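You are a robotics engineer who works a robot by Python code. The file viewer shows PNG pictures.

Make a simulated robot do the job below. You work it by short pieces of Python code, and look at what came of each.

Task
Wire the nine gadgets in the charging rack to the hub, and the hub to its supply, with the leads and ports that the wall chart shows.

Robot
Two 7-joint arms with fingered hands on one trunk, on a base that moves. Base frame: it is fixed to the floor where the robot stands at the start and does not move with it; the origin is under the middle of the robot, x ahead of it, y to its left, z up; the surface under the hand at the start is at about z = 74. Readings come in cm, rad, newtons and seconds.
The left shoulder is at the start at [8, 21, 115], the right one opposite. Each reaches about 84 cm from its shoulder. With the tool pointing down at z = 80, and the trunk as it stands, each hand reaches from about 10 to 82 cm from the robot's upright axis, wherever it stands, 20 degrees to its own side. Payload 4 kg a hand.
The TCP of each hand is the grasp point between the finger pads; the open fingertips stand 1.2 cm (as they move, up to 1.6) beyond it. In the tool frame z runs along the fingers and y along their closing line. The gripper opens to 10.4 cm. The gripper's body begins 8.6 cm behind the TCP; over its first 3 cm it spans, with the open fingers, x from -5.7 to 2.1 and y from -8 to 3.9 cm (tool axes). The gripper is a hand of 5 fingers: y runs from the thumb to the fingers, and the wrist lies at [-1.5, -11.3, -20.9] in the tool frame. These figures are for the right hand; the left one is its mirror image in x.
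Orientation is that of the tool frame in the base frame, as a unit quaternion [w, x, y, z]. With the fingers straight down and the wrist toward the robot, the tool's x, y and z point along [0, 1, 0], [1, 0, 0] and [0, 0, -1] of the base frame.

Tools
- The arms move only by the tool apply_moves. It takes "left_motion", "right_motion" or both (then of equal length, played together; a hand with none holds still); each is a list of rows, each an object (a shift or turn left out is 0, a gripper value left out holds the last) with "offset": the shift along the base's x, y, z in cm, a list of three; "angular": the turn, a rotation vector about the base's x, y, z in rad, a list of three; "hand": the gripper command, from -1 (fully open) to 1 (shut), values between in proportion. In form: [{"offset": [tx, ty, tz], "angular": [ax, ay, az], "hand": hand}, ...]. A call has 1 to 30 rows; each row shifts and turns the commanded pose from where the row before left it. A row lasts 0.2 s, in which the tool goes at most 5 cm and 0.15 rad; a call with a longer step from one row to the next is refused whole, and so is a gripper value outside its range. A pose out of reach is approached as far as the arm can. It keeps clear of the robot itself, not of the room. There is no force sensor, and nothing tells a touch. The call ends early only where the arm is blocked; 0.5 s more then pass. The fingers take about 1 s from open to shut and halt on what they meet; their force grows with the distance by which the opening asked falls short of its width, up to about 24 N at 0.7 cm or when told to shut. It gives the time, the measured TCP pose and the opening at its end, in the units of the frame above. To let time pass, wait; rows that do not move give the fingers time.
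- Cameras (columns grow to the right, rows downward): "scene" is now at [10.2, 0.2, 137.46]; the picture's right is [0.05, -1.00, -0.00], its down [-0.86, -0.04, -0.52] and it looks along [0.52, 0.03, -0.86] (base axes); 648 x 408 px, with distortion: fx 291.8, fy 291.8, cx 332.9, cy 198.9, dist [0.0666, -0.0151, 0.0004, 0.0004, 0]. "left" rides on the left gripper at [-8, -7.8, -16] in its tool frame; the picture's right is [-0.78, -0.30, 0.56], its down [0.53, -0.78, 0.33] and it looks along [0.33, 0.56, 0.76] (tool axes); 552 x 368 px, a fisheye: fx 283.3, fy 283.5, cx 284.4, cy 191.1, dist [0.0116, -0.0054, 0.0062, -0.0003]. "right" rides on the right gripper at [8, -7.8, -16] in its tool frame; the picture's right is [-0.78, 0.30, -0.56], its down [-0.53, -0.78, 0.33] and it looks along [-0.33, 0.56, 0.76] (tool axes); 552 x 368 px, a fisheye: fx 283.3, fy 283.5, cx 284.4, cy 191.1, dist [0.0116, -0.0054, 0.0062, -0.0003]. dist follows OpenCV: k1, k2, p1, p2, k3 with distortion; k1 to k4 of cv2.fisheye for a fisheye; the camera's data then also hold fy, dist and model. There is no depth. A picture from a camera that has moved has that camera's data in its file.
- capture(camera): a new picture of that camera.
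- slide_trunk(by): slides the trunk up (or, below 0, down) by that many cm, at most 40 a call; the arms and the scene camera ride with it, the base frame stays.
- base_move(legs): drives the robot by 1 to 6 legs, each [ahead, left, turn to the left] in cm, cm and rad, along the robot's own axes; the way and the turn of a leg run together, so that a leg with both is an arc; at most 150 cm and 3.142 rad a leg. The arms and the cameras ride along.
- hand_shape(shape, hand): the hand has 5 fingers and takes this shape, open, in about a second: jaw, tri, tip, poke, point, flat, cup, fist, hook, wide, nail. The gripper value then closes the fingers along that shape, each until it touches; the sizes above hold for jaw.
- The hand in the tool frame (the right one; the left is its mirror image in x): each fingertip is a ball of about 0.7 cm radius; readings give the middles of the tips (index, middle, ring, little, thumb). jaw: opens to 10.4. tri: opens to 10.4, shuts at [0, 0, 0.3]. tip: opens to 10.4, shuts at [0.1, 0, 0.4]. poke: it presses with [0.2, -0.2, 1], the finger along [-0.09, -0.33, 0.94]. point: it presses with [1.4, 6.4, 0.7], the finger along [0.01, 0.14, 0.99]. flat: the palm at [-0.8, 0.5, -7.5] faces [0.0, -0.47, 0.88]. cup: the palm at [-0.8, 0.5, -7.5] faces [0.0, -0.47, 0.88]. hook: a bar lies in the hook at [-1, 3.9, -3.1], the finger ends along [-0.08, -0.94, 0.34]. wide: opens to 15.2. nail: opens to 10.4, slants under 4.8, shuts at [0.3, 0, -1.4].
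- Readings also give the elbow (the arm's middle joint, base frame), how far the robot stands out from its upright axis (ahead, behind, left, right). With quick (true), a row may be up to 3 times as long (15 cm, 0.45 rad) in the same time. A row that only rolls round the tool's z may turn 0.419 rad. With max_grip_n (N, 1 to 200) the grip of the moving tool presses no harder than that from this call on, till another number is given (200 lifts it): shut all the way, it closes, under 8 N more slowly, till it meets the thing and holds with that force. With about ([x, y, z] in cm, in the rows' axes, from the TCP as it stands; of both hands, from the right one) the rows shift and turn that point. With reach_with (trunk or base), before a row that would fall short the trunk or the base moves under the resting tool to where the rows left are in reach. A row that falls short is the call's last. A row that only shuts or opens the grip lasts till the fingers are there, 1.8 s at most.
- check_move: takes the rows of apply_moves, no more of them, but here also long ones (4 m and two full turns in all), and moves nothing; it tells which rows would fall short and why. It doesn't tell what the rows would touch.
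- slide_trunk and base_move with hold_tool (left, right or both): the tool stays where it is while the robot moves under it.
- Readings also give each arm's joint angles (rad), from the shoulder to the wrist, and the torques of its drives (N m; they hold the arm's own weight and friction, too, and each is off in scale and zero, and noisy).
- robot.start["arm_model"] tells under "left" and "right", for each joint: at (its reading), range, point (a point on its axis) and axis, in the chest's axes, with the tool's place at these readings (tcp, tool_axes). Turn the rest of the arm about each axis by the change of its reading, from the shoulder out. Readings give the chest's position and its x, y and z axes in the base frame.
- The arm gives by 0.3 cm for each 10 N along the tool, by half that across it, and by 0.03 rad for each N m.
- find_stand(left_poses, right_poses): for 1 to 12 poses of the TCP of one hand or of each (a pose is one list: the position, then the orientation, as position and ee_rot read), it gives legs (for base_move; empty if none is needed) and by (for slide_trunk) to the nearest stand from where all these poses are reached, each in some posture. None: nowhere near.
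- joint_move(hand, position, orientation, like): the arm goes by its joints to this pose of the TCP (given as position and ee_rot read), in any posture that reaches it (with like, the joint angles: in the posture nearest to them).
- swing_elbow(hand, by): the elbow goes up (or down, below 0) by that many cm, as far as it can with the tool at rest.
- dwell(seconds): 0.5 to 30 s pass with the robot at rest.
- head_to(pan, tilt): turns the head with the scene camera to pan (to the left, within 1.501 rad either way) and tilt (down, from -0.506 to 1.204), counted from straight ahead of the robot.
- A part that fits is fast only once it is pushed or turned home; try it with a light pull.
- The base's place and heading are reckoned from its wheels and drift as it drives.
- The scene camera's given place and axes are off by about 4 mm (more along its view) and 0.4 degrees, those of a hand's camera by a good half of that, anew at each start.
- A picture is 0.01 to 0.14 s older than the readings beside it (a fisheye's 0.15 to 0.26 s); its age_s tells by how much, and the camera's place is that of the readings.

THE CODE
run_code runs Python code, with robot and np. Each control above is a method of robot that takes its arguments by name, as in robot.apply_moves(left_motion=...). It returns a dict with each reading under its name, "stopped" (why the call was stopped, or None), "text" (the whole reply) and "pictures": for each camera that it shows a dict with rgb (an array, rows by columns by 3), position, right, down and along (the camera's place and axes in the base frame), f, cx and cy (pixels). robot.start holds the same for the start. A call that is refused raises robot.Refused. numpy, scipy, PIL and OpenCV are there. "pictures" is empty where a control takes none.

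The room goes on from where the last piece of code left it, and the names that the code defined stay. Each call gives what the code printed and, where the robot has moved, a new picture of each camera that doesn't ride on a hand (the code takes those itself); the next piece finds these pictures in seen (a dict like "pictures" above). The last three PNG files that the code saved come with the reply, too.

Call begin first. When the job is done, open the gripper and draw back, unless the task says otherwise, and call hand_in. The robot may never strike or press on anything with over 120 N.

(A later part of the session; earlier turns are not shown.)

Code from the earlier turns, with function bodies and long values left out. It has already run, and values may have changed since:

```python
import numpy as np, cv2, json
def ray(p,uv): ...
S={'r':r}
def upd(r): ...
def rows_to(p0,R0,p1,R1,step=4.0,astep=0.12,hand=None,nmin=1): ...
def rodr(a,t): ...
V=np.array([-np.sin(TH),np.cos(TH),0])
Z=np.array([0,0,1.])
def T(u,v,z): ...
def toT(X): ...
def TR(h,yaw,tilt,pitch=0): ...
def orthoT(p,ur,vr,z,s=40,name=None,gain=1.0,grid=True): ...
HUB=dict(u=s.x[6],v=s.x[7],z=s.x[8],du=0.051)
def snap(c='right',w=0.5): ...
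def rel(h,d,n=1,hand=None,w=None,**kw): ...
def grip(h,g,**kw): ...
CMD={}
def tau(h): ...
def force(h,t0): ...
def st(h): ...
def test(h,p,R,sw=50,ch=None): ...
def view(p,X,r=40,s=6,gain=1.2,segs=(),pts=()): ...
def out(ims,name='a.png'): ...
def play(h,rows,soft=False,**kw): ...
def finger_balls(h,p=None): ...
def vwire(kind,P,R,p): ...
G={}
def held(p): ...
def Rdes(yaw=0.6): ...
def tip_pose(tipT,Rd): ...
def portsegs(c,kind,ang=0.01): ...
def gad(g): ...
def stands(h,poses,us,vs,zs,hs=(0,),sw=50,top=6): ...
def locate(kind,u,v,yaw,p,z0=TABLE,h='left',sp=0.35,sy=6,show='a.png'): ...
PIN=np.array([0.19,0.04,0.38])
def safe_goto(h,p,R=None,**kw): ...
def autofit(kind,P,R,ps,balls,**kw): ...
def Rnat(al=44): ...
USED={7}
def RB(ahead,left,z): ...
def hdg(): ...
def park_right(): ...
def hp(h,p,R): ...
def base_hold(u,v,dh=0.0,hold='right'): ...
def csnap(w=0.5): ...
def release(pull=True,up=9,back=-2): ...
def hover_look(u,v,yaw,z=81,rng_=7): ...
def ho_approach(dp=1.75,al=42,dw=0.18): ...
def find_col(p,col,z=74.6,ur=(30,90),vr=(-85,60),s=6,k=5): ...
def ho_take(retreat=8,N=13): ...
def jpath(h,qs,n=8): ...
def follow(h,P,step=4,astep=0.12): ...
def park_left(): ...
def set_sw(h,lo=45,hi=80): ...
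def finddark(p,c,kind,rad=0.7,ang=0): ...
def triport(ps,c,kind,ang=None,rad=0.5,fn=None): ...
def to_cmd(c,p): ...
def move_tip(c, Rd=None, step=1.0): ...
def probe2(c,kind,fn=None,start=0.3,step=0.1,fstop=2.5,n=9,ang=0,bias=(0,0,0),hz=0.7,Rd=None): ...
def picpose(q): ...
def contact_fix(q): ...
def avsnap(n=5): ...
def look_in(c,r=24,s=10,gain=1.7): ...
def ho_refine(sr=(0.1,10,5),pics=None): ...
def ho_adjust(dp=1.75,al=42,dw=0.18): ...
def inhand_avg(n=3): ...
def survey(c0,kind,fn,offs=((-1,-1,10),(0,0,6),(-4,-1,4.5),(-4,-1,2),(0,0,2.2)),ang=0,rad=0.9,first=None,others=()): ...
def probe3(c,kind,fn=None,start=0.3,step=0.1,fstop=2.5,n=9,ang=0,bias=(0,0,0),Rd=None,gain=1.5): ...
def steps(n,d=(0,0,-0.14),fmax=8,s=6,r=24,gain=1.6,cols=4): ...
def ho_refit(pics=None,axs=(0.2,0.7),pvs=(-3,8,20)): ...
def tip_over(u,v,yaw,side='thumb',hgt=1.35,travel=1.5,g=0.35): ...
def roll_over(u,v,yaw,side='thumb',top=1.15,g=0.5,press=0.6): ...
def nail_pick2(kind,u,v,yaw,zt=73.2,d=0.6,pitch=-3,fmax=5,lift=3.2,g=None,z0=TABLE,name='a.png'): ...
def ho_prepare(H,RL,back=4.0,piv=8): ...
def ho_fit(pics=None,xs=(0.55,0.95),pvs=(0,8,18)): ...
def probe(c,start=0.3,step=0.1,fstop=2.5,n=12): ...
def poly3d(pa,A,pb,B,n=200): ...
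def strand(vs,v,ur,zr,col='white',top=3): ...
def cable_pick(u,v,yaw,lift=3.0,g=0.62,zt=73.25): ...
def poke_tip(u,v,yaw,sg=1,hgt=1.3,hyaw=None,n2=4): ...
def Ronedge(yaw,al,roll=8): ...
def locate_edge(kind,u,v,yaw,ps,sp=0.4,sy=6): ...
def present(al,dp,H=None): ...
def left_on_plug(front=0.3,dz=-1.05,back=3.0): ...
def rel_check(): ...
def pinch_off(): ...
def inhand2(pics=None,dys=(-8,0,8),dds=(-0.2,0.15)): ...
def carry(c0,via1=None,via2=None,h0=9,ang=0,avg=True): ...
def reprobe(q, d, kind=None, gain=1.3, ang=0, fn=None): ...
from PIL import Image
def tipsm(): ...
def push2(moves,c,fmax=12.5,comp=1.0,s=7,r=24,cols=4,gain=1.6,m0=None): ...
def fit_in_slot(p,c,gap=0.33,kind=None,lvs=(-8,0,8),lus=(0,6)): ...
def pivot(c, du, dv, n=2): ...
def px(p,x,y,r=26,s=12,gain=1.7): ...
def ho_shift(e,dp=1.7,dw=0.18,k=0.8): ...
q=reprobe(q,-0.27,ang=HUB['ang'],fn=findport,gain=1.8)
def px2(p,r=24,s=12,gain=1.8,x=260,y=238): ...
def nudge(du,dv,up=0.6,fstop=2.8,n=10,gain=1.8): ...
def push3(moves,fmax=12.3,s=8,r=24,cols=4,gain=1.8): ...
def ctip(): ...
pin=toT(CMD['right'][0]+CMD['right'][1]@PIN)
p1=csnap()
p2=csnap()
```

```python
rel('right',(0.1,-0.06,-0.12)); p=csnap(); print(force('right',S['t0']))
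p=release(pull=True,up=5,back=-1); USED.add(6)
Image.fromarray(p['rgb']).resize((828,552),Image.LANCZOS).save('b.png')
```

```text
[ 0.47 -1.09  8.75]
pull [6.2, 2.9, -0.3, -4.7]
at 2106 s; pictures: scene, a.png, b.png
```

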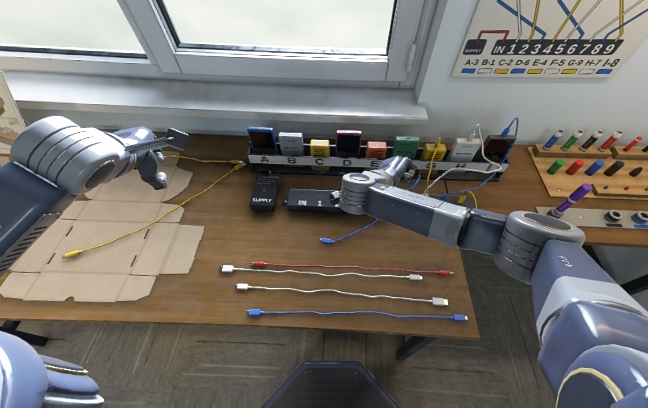

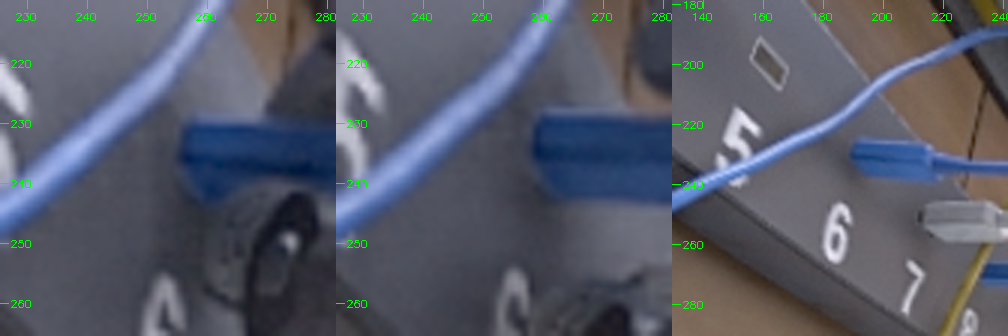

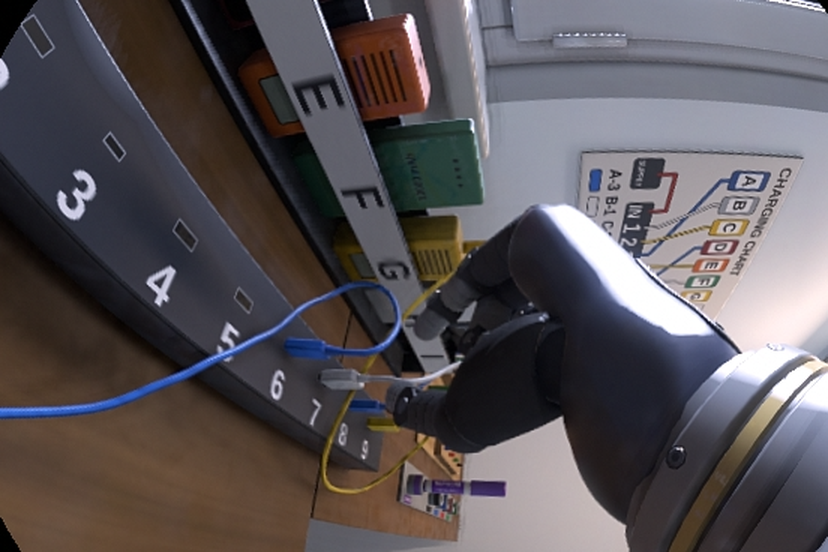

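```python
q6=q+np.array([-0.05,-0.3,0]); q7=q6+rodr(Z,HUB['ang'])@np.array([0,-5.0,0])
RR=rodr(V,np.radians(-3))@Rdes(0)@Rnat(42).T
def pin_to(X,RR,step=1.0): play('right',rows_to(CMD['right'][0],CMD['right'][1],T(*X)-RR@PIN,RR,step,0.05))
grip('right',0.45,max_grip_n=200)
X=q7+[0,0,2.0]; z_=toT(RR[:,2])
pin_to(X-6*z_+[0,0,2],RR); pin_to(X-2.2*z_,RR); p=csnap()
Image.fromarray(p['rgb']).resize((828,552),Image.LANCZOS).save('b.png')
out([view(p,T(*q7)+Z*1.2,30,12,1.8),view(p,T(*q7)+Z*1.2,30,12,1.8,segs=[(vwire('A',T(*q7)+Z*0.27,Rdes(0),p),(255,0,255))])])
```

```text
at 2110 s; pictures: scene, b.png, a.png
```

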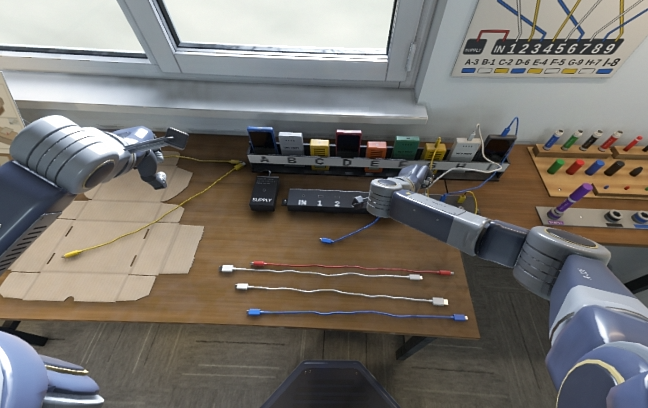

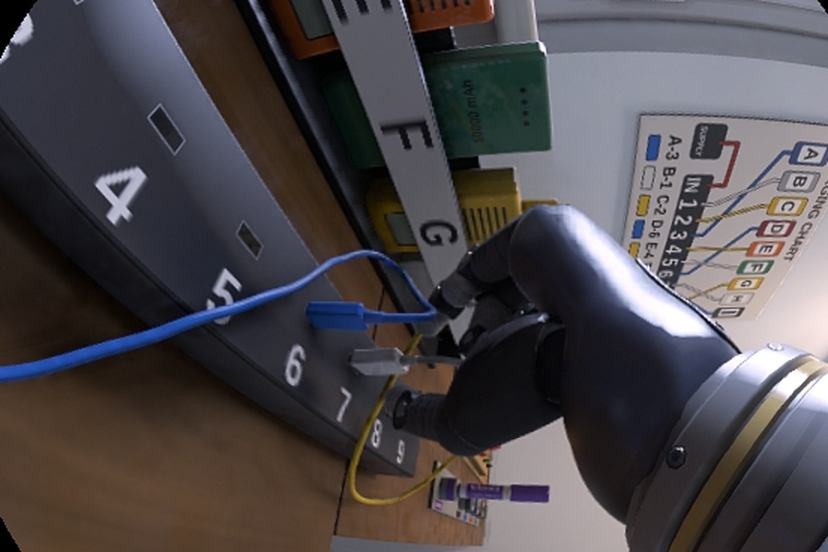

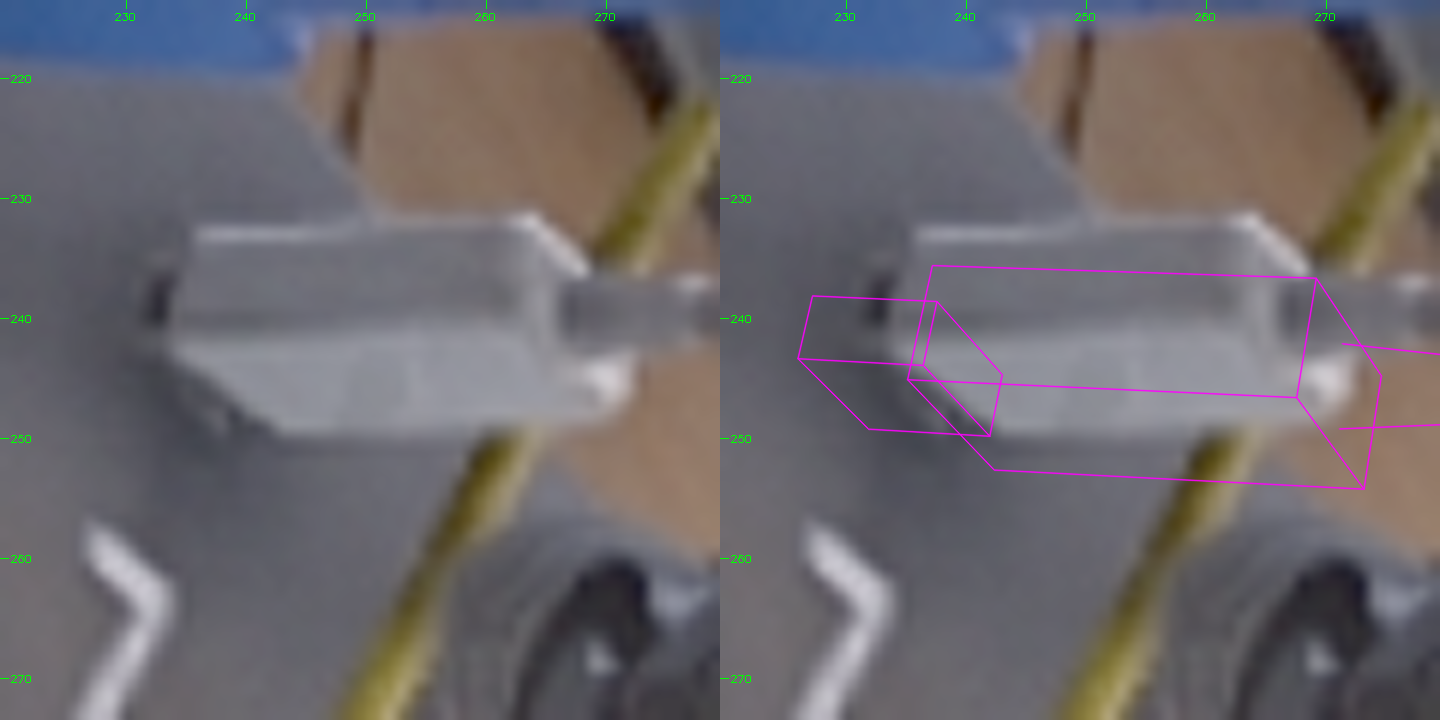

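```python
X=q7+[0.14,0.25,1.9]; pin_to(X,RR,0.6); p1=csnap(); S['t0']=tau('right')
print(grip('right',1.0,max_grip_n=9),S['r']['right_fingertips'][0],S['r']['right_fingertips'][4]); p2=csnap(); print(force('right',S['t0']))
out([px(p1,268,238,30,12,1.8),px(p2,268,238,30,12,1.8)])
```

```text
0.03 [0.11, 0.62, 0.47] [-0.12, -1.2, 0.24]
[-1.25  0.32 -0.23]
at 2114 s; pictures: scene, a.png
```

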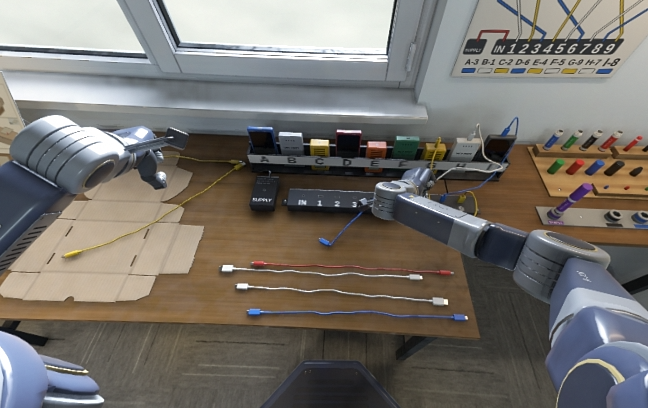

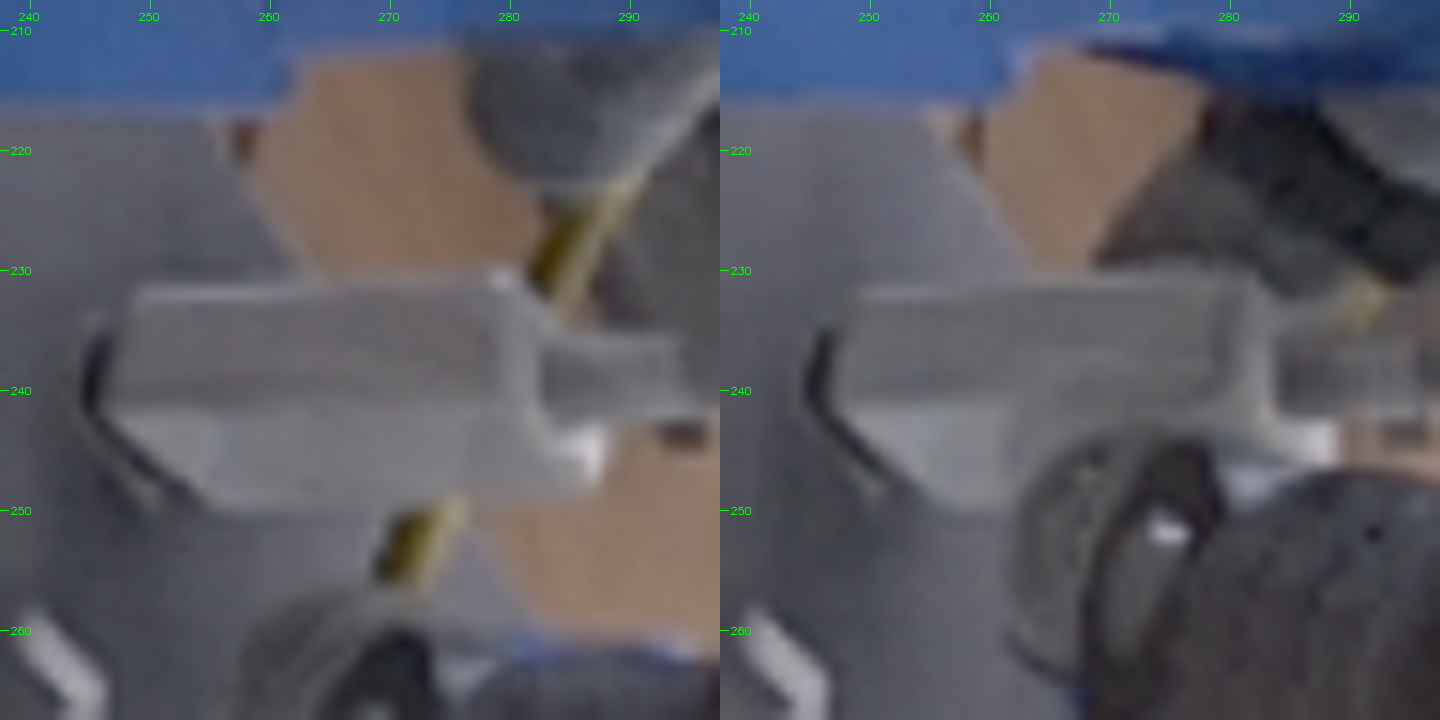

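```python
G['kind']='A'; pivot(q7+[0.05,0.1,-0.2],-1.5,-6); upd(robot.dwell(seconds=0.5)); rel('right',(0,0,-0.08)); upd(robot.dwell(seconds=0.5)); S['t0']=tau('right')
push3([(0,0,-0.14)]*8,fmax=8.5)
```

```text
[[-0.5 -0.  -0.  -1.  -0.5 -1.  -0.9 -2.8]
 [ 0.5  0.6  0.2  0.5  0.1  0.1  0.2  1.2]
 [ 2.8  4.9  6.1  6.9  6.9  7.5  7.6  9.5]] thumb [-0.29, -0.91, 0.28] idx [0.16, 0.87, 0.52]
at 2125 s; pictures: scene, a.png
```

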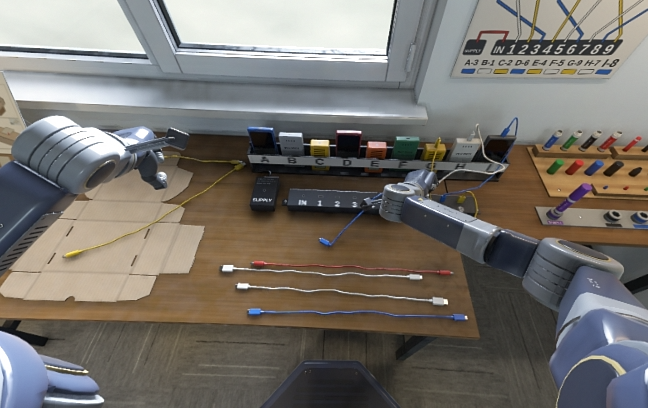

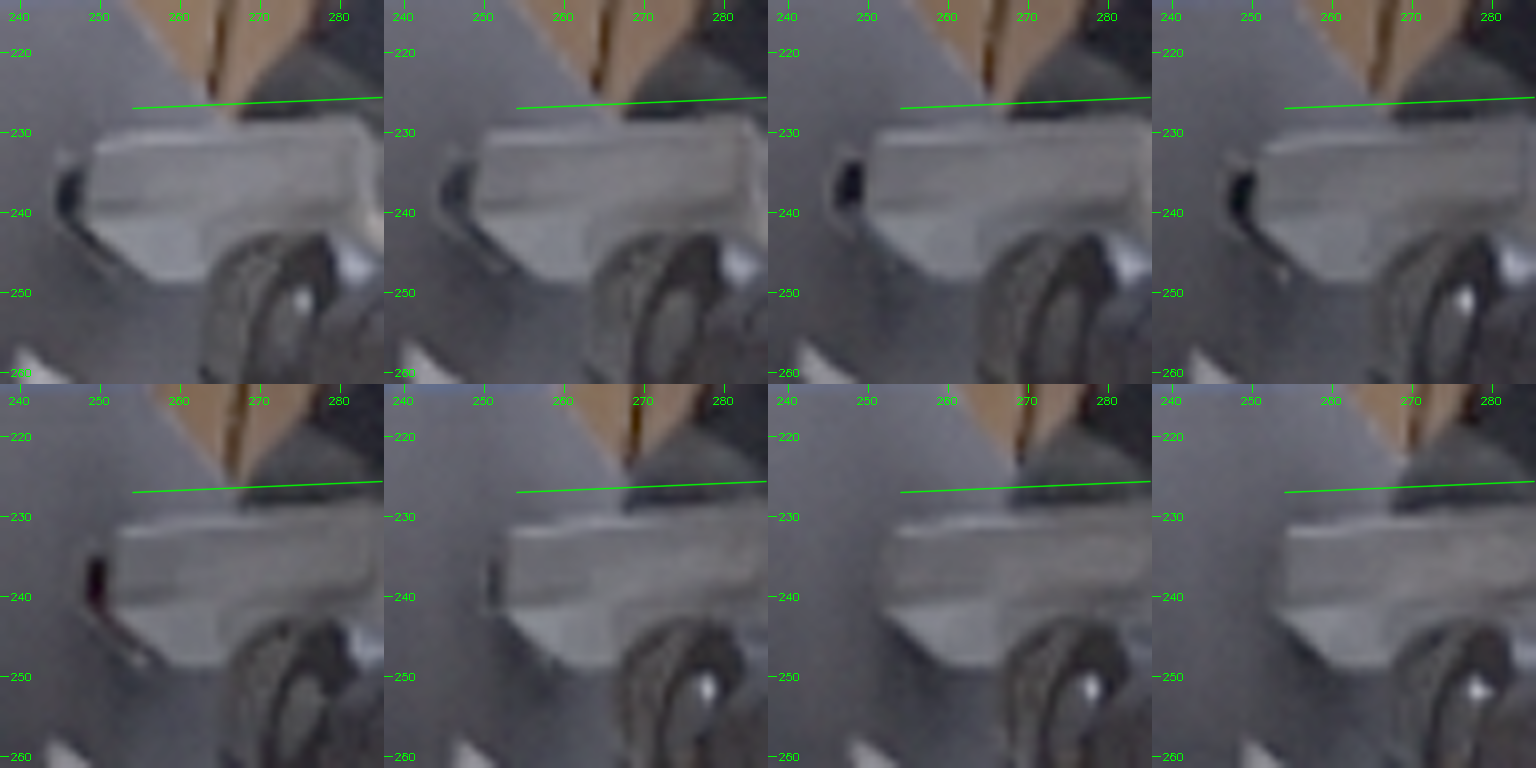

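```python
push3([(-0.07,0,-0.08),(-0.07,-0.03,-0.08),(-0.03,-0.05,-0.08),(0,-0.05,-0.08)],fmax=12)
p=S['last']; P0=p['position']+ray(p,256,240.5)*0 if False else None
P=T(*q7)+T(0.1,0.2,-1.1); P1,R1=autofit('A',P,Rdes(0),[p],finger_balls('right',p),sp=(0.2,0.1,0.2),sr=(1,4,5),quiet=True); print(toT(-R1[:,0]),S['score'])
out([view(p,P1+Z,26,12,1.8,segs=[(vwire('A',P1,Rdes(0),p),(255,0,255))]),view(p,P1+Z,26,12,1.8)],'b.png')
```

```text
[[-1.8 -1.7 -1.8 -2.4]
 [ 1.   1.5  2.1  3.5]
 [ 9.8 11.3 11.8 12.5]] thumb [-0.4, -0.91, 0.22] idx [0.16, 0.87, 0.52]
[ 0.   -0.01  1.  ] 16.822861606412182
at 2129 s; pictures: scene, a.png, b.png
```

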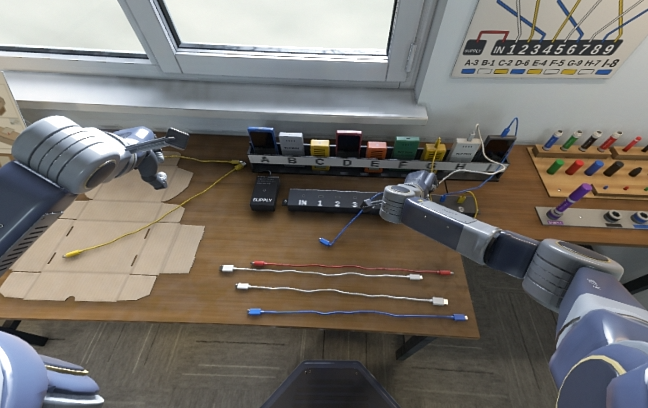

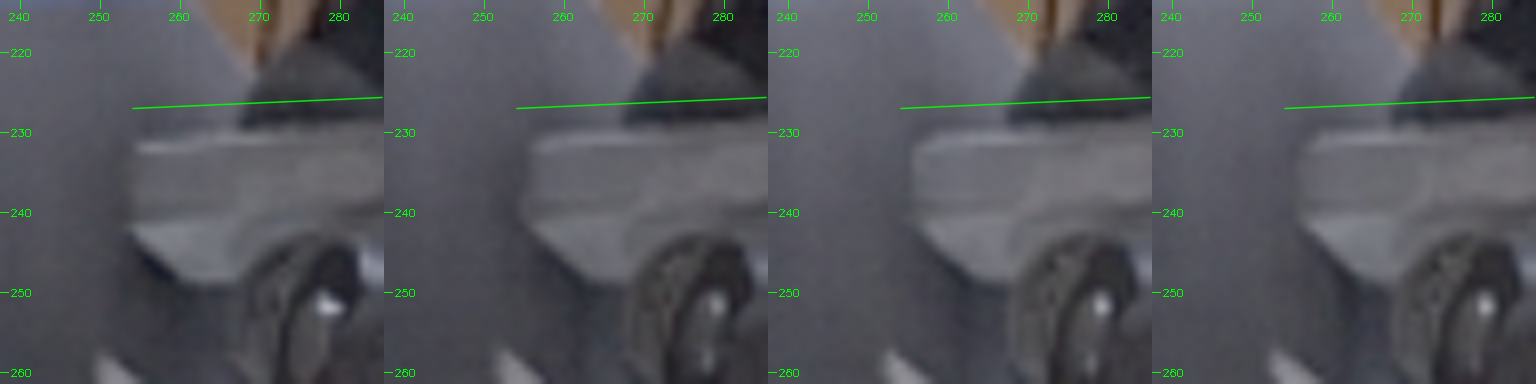

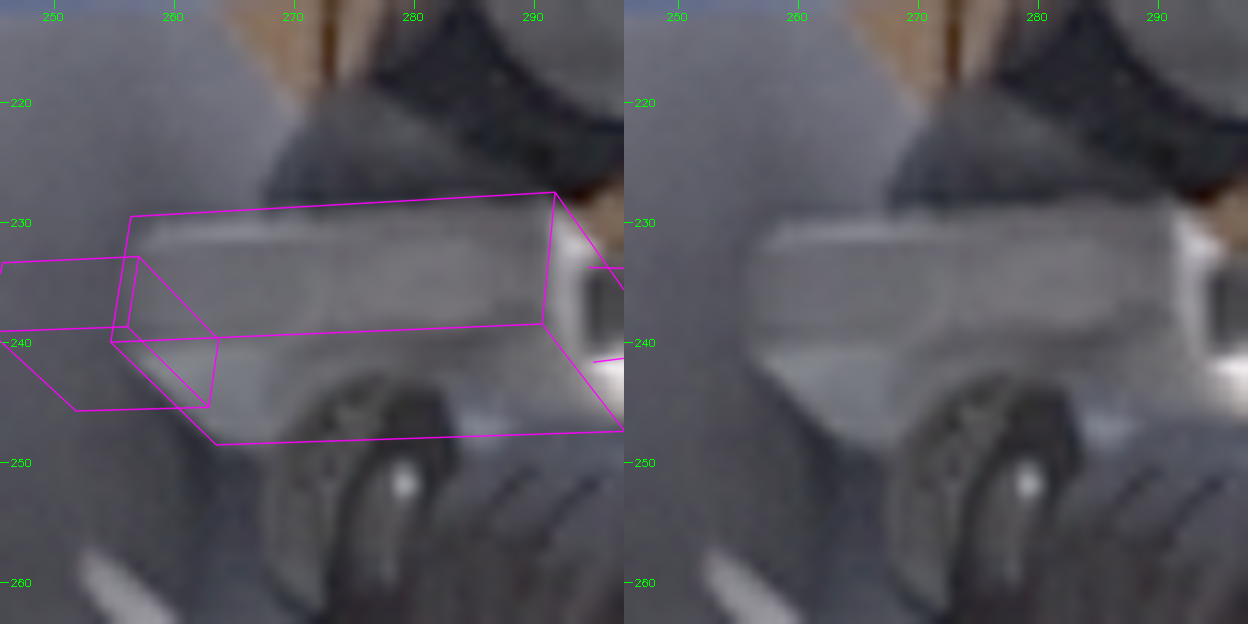

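```python
rel('right',(-0.05,0.15,0.1))
p=release(pull=True,up=6,back=-1); USED.add(7)
Image.fromarray(p['rgb']).resize((828,552),Image.LANCZOS).save('b.png')
```

```text
pull [5.1, 2.3, 1.4, -3.4]
at 2138 s; pictures: scene, a.png, b.png
```

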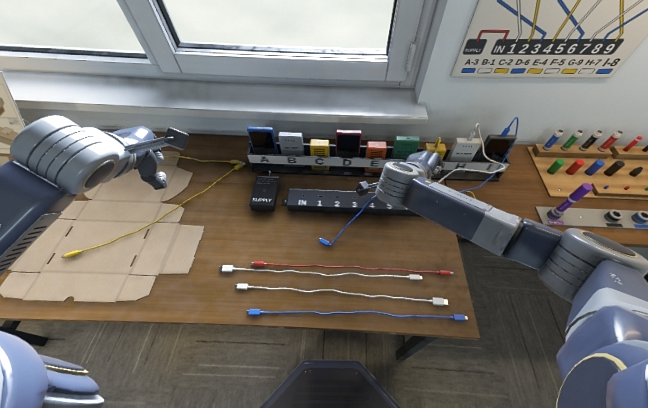

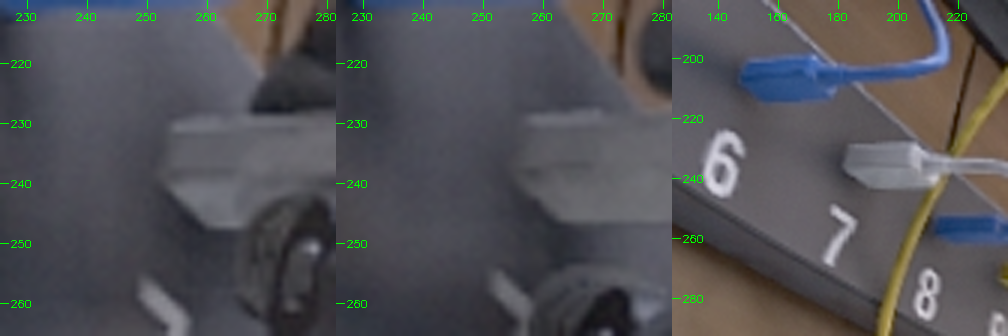

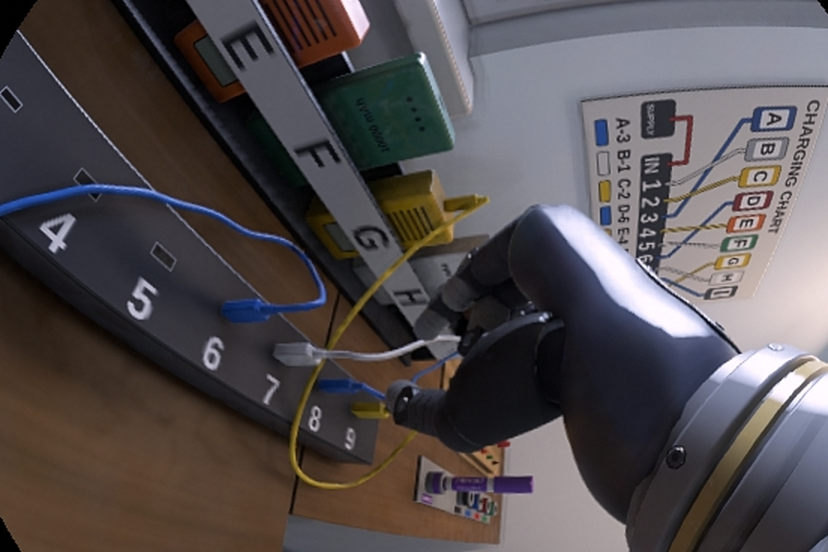

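```python
rel('right',(-6,4,10),5); park_right(); set_sw('right')
ps=snap('scene'); b=find_col(ps,'blue',ur=(46,60),vr=(-45,-15)); print(b); orthoT(ps,(40,72),(-60,-15),74.6,20,'a.png',gain=1.2)
```

```text
right tcp [ 52.74 -64.01 105.91] q [ 1.45  0.96 -1.14  1.99  1.15 -1.23  0.17] elb [ 14.49 -79.88 105.57] sw 48 open 2.29
[(np.float64(51.7), np.float64(-31.5), 58)]
at 2143 s; pictures: scene, a.png
```

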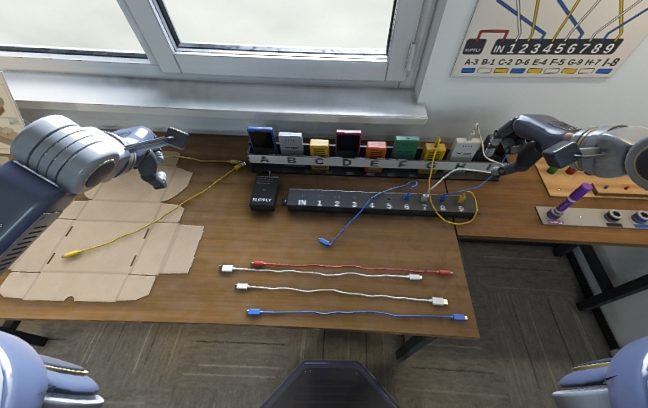

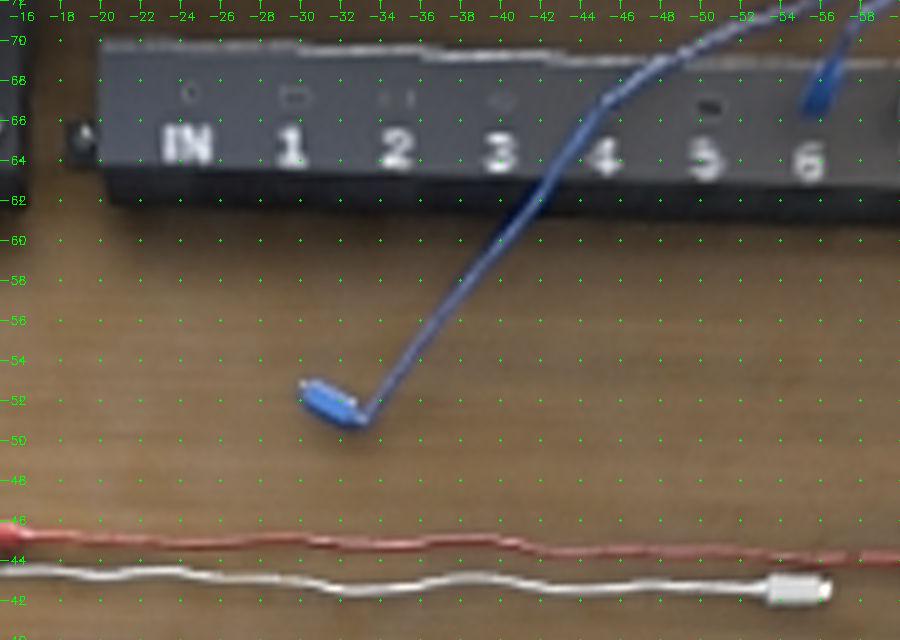

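```python
print(test('left',T(52,-31,73.2),TR('left',-30,0,-3)))
p=hover_look(51.8,-30.8,-30); set_sw('left'); p=snap('left'); out([view(p,T(51.5,-31.5,74.5),40,8,1.3)])
```

```text
(True, array([ 0.72,  0.6 , -1.72,  1.38,  0.29, -0.69,  0.5 ]), 0.85, 50)
left tcp [ 54.02 -28.69  80.78] q [ 0.74  0.88 -1.78  1.57  0.5  -0.79  0.59] elb [ 27.59   3.83 104.95] sw 66 open 2.65
left tcp [ 54.03 -28.69  80.81] q [ 0.74  0.88 -1.78  1.57  0.5  -0.79  0.59] elb [ 27.59   3.83 104.95] sw 66 open 2.65
at 2148 s; pictures: scene, b.png, a.png
```

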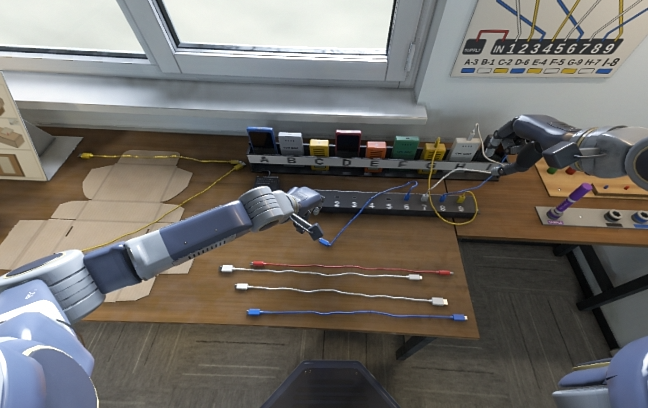

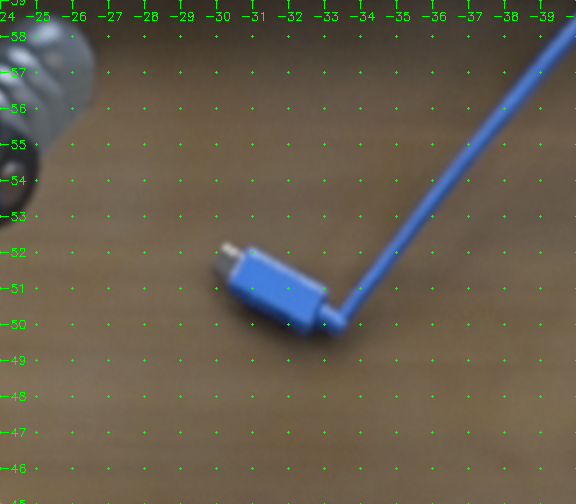

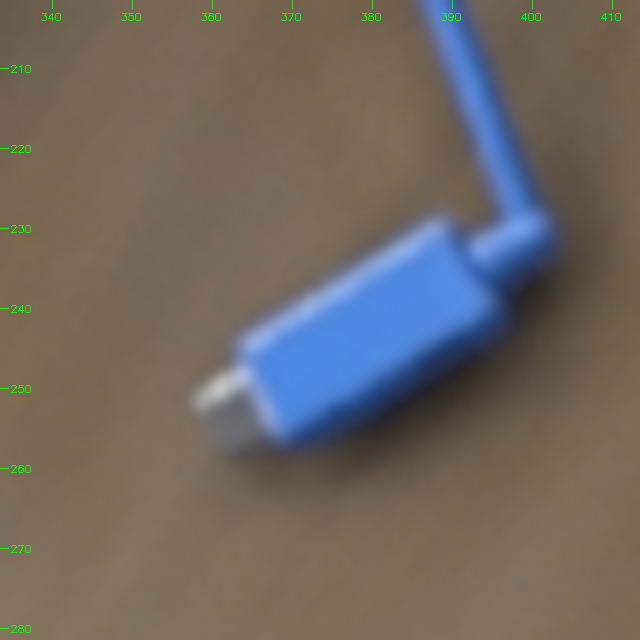

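```python
L=locate('C',51.6,-30.6,-30,p,show='b.png'); nail_pick2('C',*L)
```

```text
plug at [ 51.73 -30.57  74.47] yaw -29.1 score 28.5
plug at [ 51.51 -30.76  74.47] yaw -28.7 score 20.9
corr [-0.22 -0.2 ] touch: lag 0.12 0.11 [-1.25  0.88  5.08] [74.73 74.75]
grip 1.06
lifted, opening 0.78
at 2157 s; pictures: scene, b.png, a.png
```

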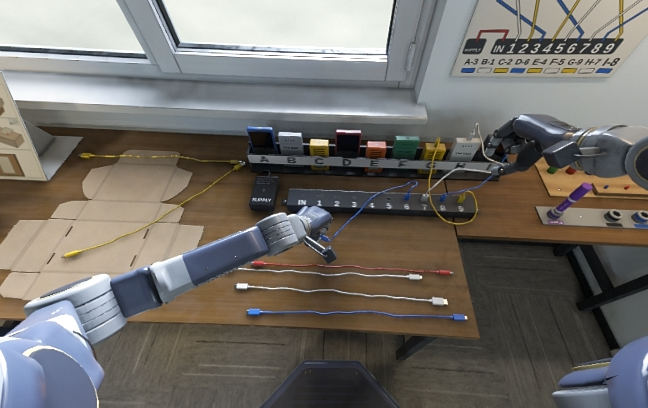

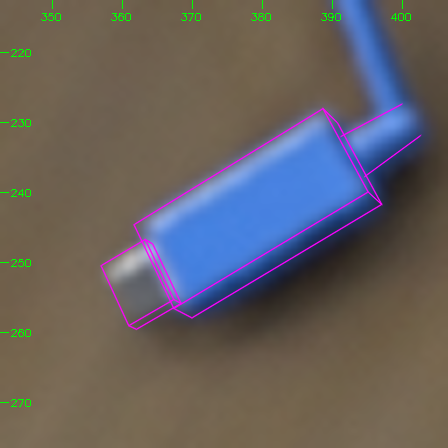

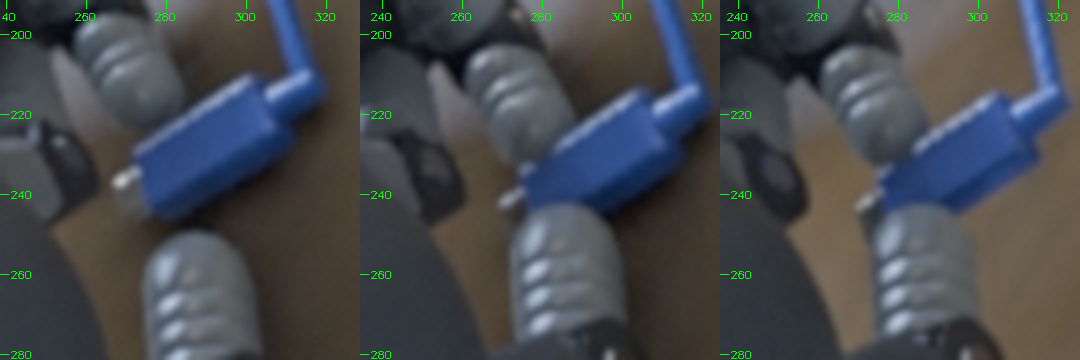

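```python
safe_goto('left',T(54,-30,86),step=1.5)
base_hold(9.5,-28,0.0,hold='left')
safe_goto('left',RB(49,3,88),TR('left',hdg()-18,-10,-35),step=1.5,astep=0.07); st('left')
pl=snap('left'); Image.fromarray(pl['rgb']).resize((828,552),Image.LANCZOS).save('b.png')
```

```text
base (array([  9.16, -28.13]), np.float64(0.018137672084470646))
left tcp [ 57.95 -24.16  87.91] q [ 1.36  0.47 -2.14  1.81 -0.59 -0.53  1.24] elb [18.51  7.61 97.34] sw 35 open 0.78
at 2164 s; pictures: scene, b.png
```

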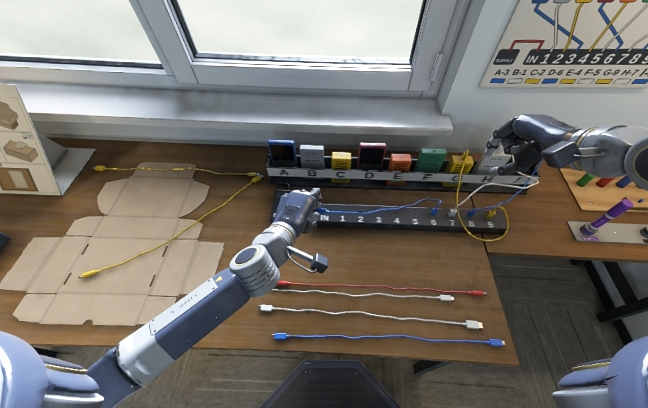

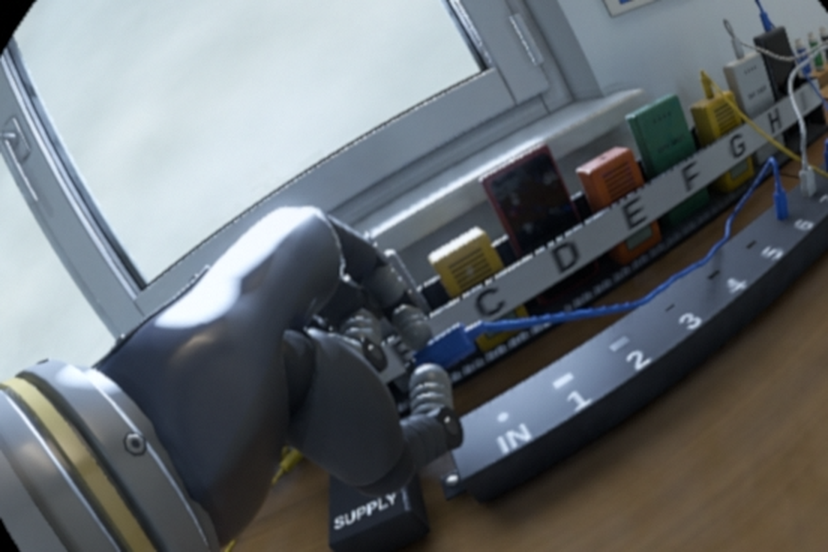

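```python
ho_prepare(CMD['left'][0].copy(),CMD['left'][1].copy())
ho_approach(dp=1.8,al=42,dw=0.1); e=ho_refine()
```

```text
left tcp [ 57.93 -24.2   87.9 ] q [ 1.36  0.47 -2.14  1.81 -0.59 -0.53  1.24] elb [18.35  7.79 96.99] sw 35 open 0.78
right tcp [ 59.08 -28.62  90.52] q [ 0.51  0.87 -1.13  1.28  1.24 -1.41  1.37] elb [ 36.29 -61.06 103.38] sw 47 open 2.57
score 23.7 in left tool [ 0.71 -0.3  -0.93] rot [-5.44  6.08 -0.32] ax -0.31 open 0.78
a [ 0.22  0.97 -0.1 ]
right {'lit': [57, -34, 88], 'litk': [58, -38, 90], 'idxk': [64, -34, 91], 'thb': [61, -30, 97], 'wrist': [58, -41, 109], 'cam': [66, -33, 109]}
left opening 0.84
score 23.5 ax -0.22 PIN in plug frame [-1.68  0.13 -0.06] axis vs natural [ 1.   -0.01 -0.09]
at 2173 s; pictures: scene, b.png, a.png
```

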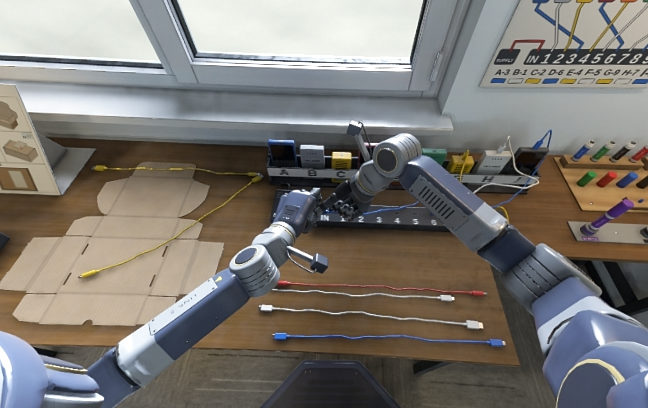

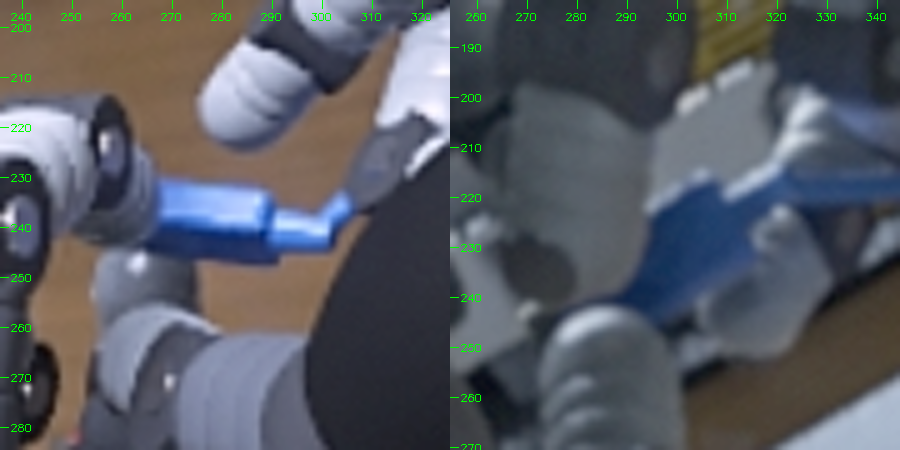

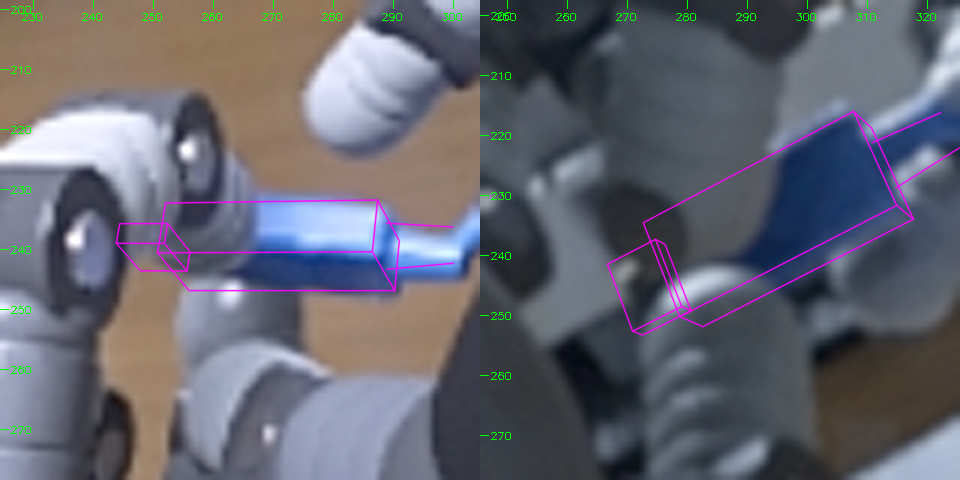

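```python
S['dp']=1.68; ho_take(N=9); inhand2(); out([px(S['pics'][0],268,238,28,12,1.2)],'b.png')
```

```text
right grip 0.0 [0.1, 0.76, 0.44] [0.03, -0.89, 0.41]
open 0.0 score 35.5 ax -0.28 pinch [0.06 0.22 0.37] rot vs natural [-0.27 -0.16  0.26]
open 0.0 score 37.8 ax -0.27 pinch [0.07 0.25 0.37] rot vs natural [1.87 0.23 0.14]
PIN in plug frame [-1.57  0.09 -0.19]
at 2181 s; pictures: scene, a.png, b.png
```

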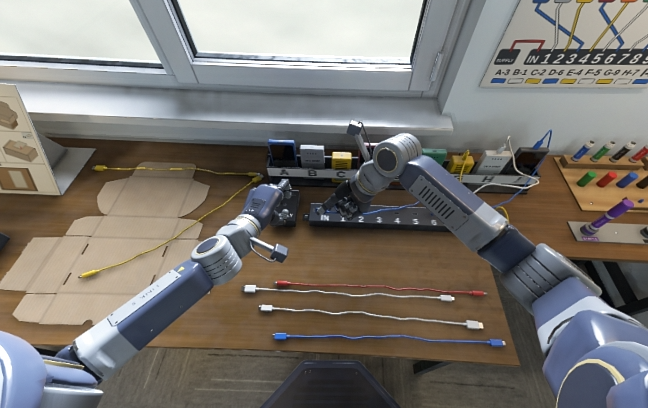

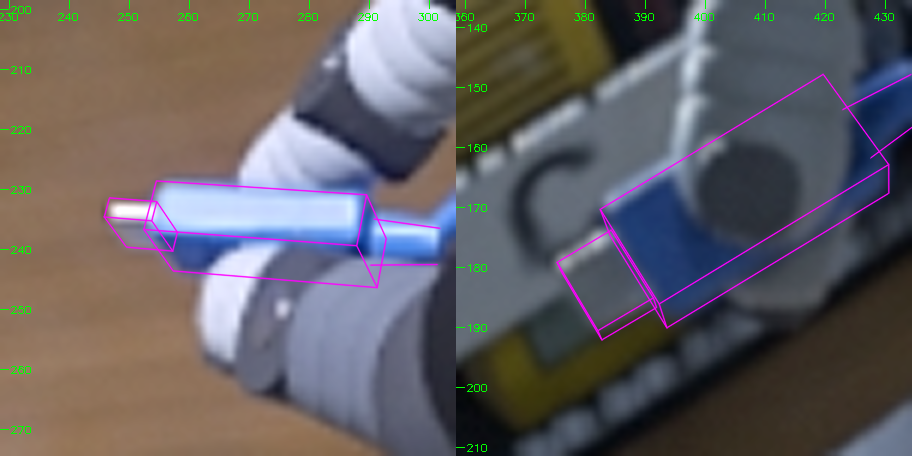

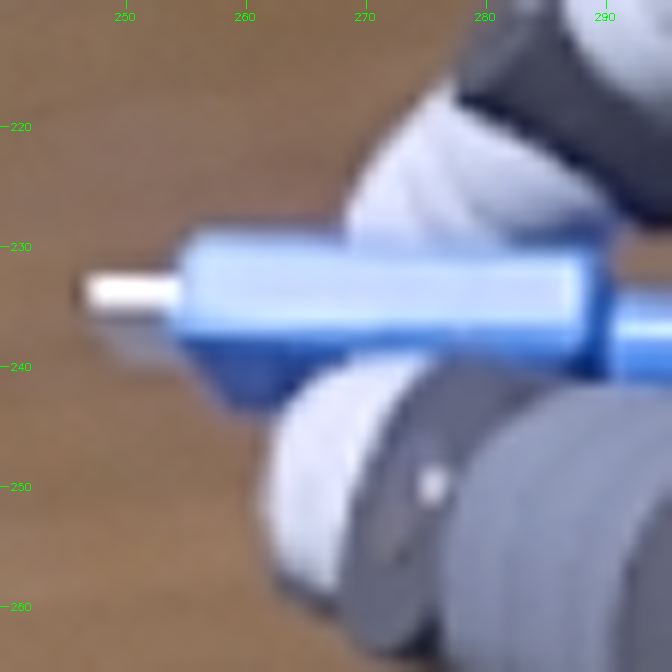

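```python
inhand_avg(); park_left(); cD=gad('D'); print(cD)
stands('right',[tip_pose(cD+[0,0,-1],Rdes(0)),tip_pose(cD+[-4,0,9],Rdes(0))],(9,13,16),(-28,-20,-12,-5),(123,128),top=10)
```

```text
depths [20.72 20.75 20.67 20.87]
[ 78.6  -38.26  89.62]
(0.64, 9, -5, 128, 0, array([ 0.39,  0.92, -1.11,  0.84, -0.19, -1.08,  0.54]), 51)
(0.55, 9, -5, 123, 0, array([ 0.43,  0.97, -1.08,  0.96, -0.14, -1.18,  0.44]), 50)
(0.55, 13, -5, 128, 0, array([ 0.54,  0.84, -1.19,  1.07, -0.22, -1.17,  0.53]), 50)
(0.53, 9, -12, 128, 0, array([ 0.22,  0.94, -1.09,  0.8 , -0.21, -1.18,  0.62]), 51)
(0.5, 16, -5, 128, 0, array([ 0.65,  0.79, -1.28,  1.22, -0.24, -1.23,  0.54]), 50)
(0.46, 13, -5, 123, 0, array([ 0.56,  0.9 , -1.17,  1.18, -0.15, -1.28,  0.44]), 50)
(0.44, 9, -20, 128, 0, array([-0.01,  0.98, -1.04,  0.66, -0.21, -1.25,  0.71]), 51)
(0.44, 9, -12, 123, 0, array([ 0.26,  0.98, -1.06,  0.92, -0.17, -1.28,  0.52]), 50)
(0.43, 13, -12, 128, 0, array([ 0.36,  0.85, -1.17,  1.04, -0.24, -1.29,  0.62]), 50)
(0.4, 16, -5, 123, 0, array([ 0.66,  0.86, -1.25,  1.33, -0.16, -1.34,  0.46]), 51)
at 2188 s; pictures: scene
```

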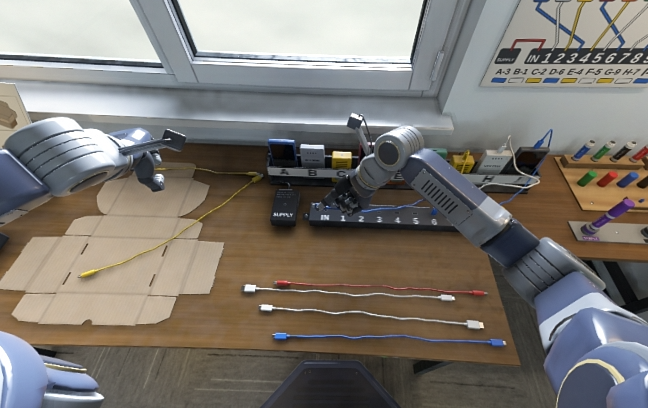

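```python
safe_goto('right',T(61,-35,97),step=2); base_hold(10,-8,0.0,hold='right'); set_sw('right')
p=carry(cD,via1=(63,-37,99),via2=(67,-38,102),avg=False); P,R=held(p)
qq,sc=finddark(p,cD,'C',1.5); print(qq-cD,sc); out([view(p,T(*cD),40,7,1.5,segs=[(portsegs(qq,'C',0),(0,255,0))]),view(p,P,40,7,1.5,segs=[(vwire('C',P,R,p),(255,0,255))])])
```

```text
base (array([10.43, -8.04]), np.float64(0.012137672084470641))
right tcp [ 60.82 -35.1   96.89] q [ 0.98  1.05 -1.03  1.21  1.35 -1.74  1.05] elb [ 31.66 -50.93 107.7 ] sw 49 open 0.0
right tcp [ 67.1  -38.27 101.97] q [ 0.76  1.19 -1.44  1.7   0.18 -1.7   0.59] elb [ 37.87 -48.92 111.81] sw 69 open 0.0
[0.03 0.   0.  ] 76.35023498535156
at 2203 s; pictures: scene, b.png, a.png
```

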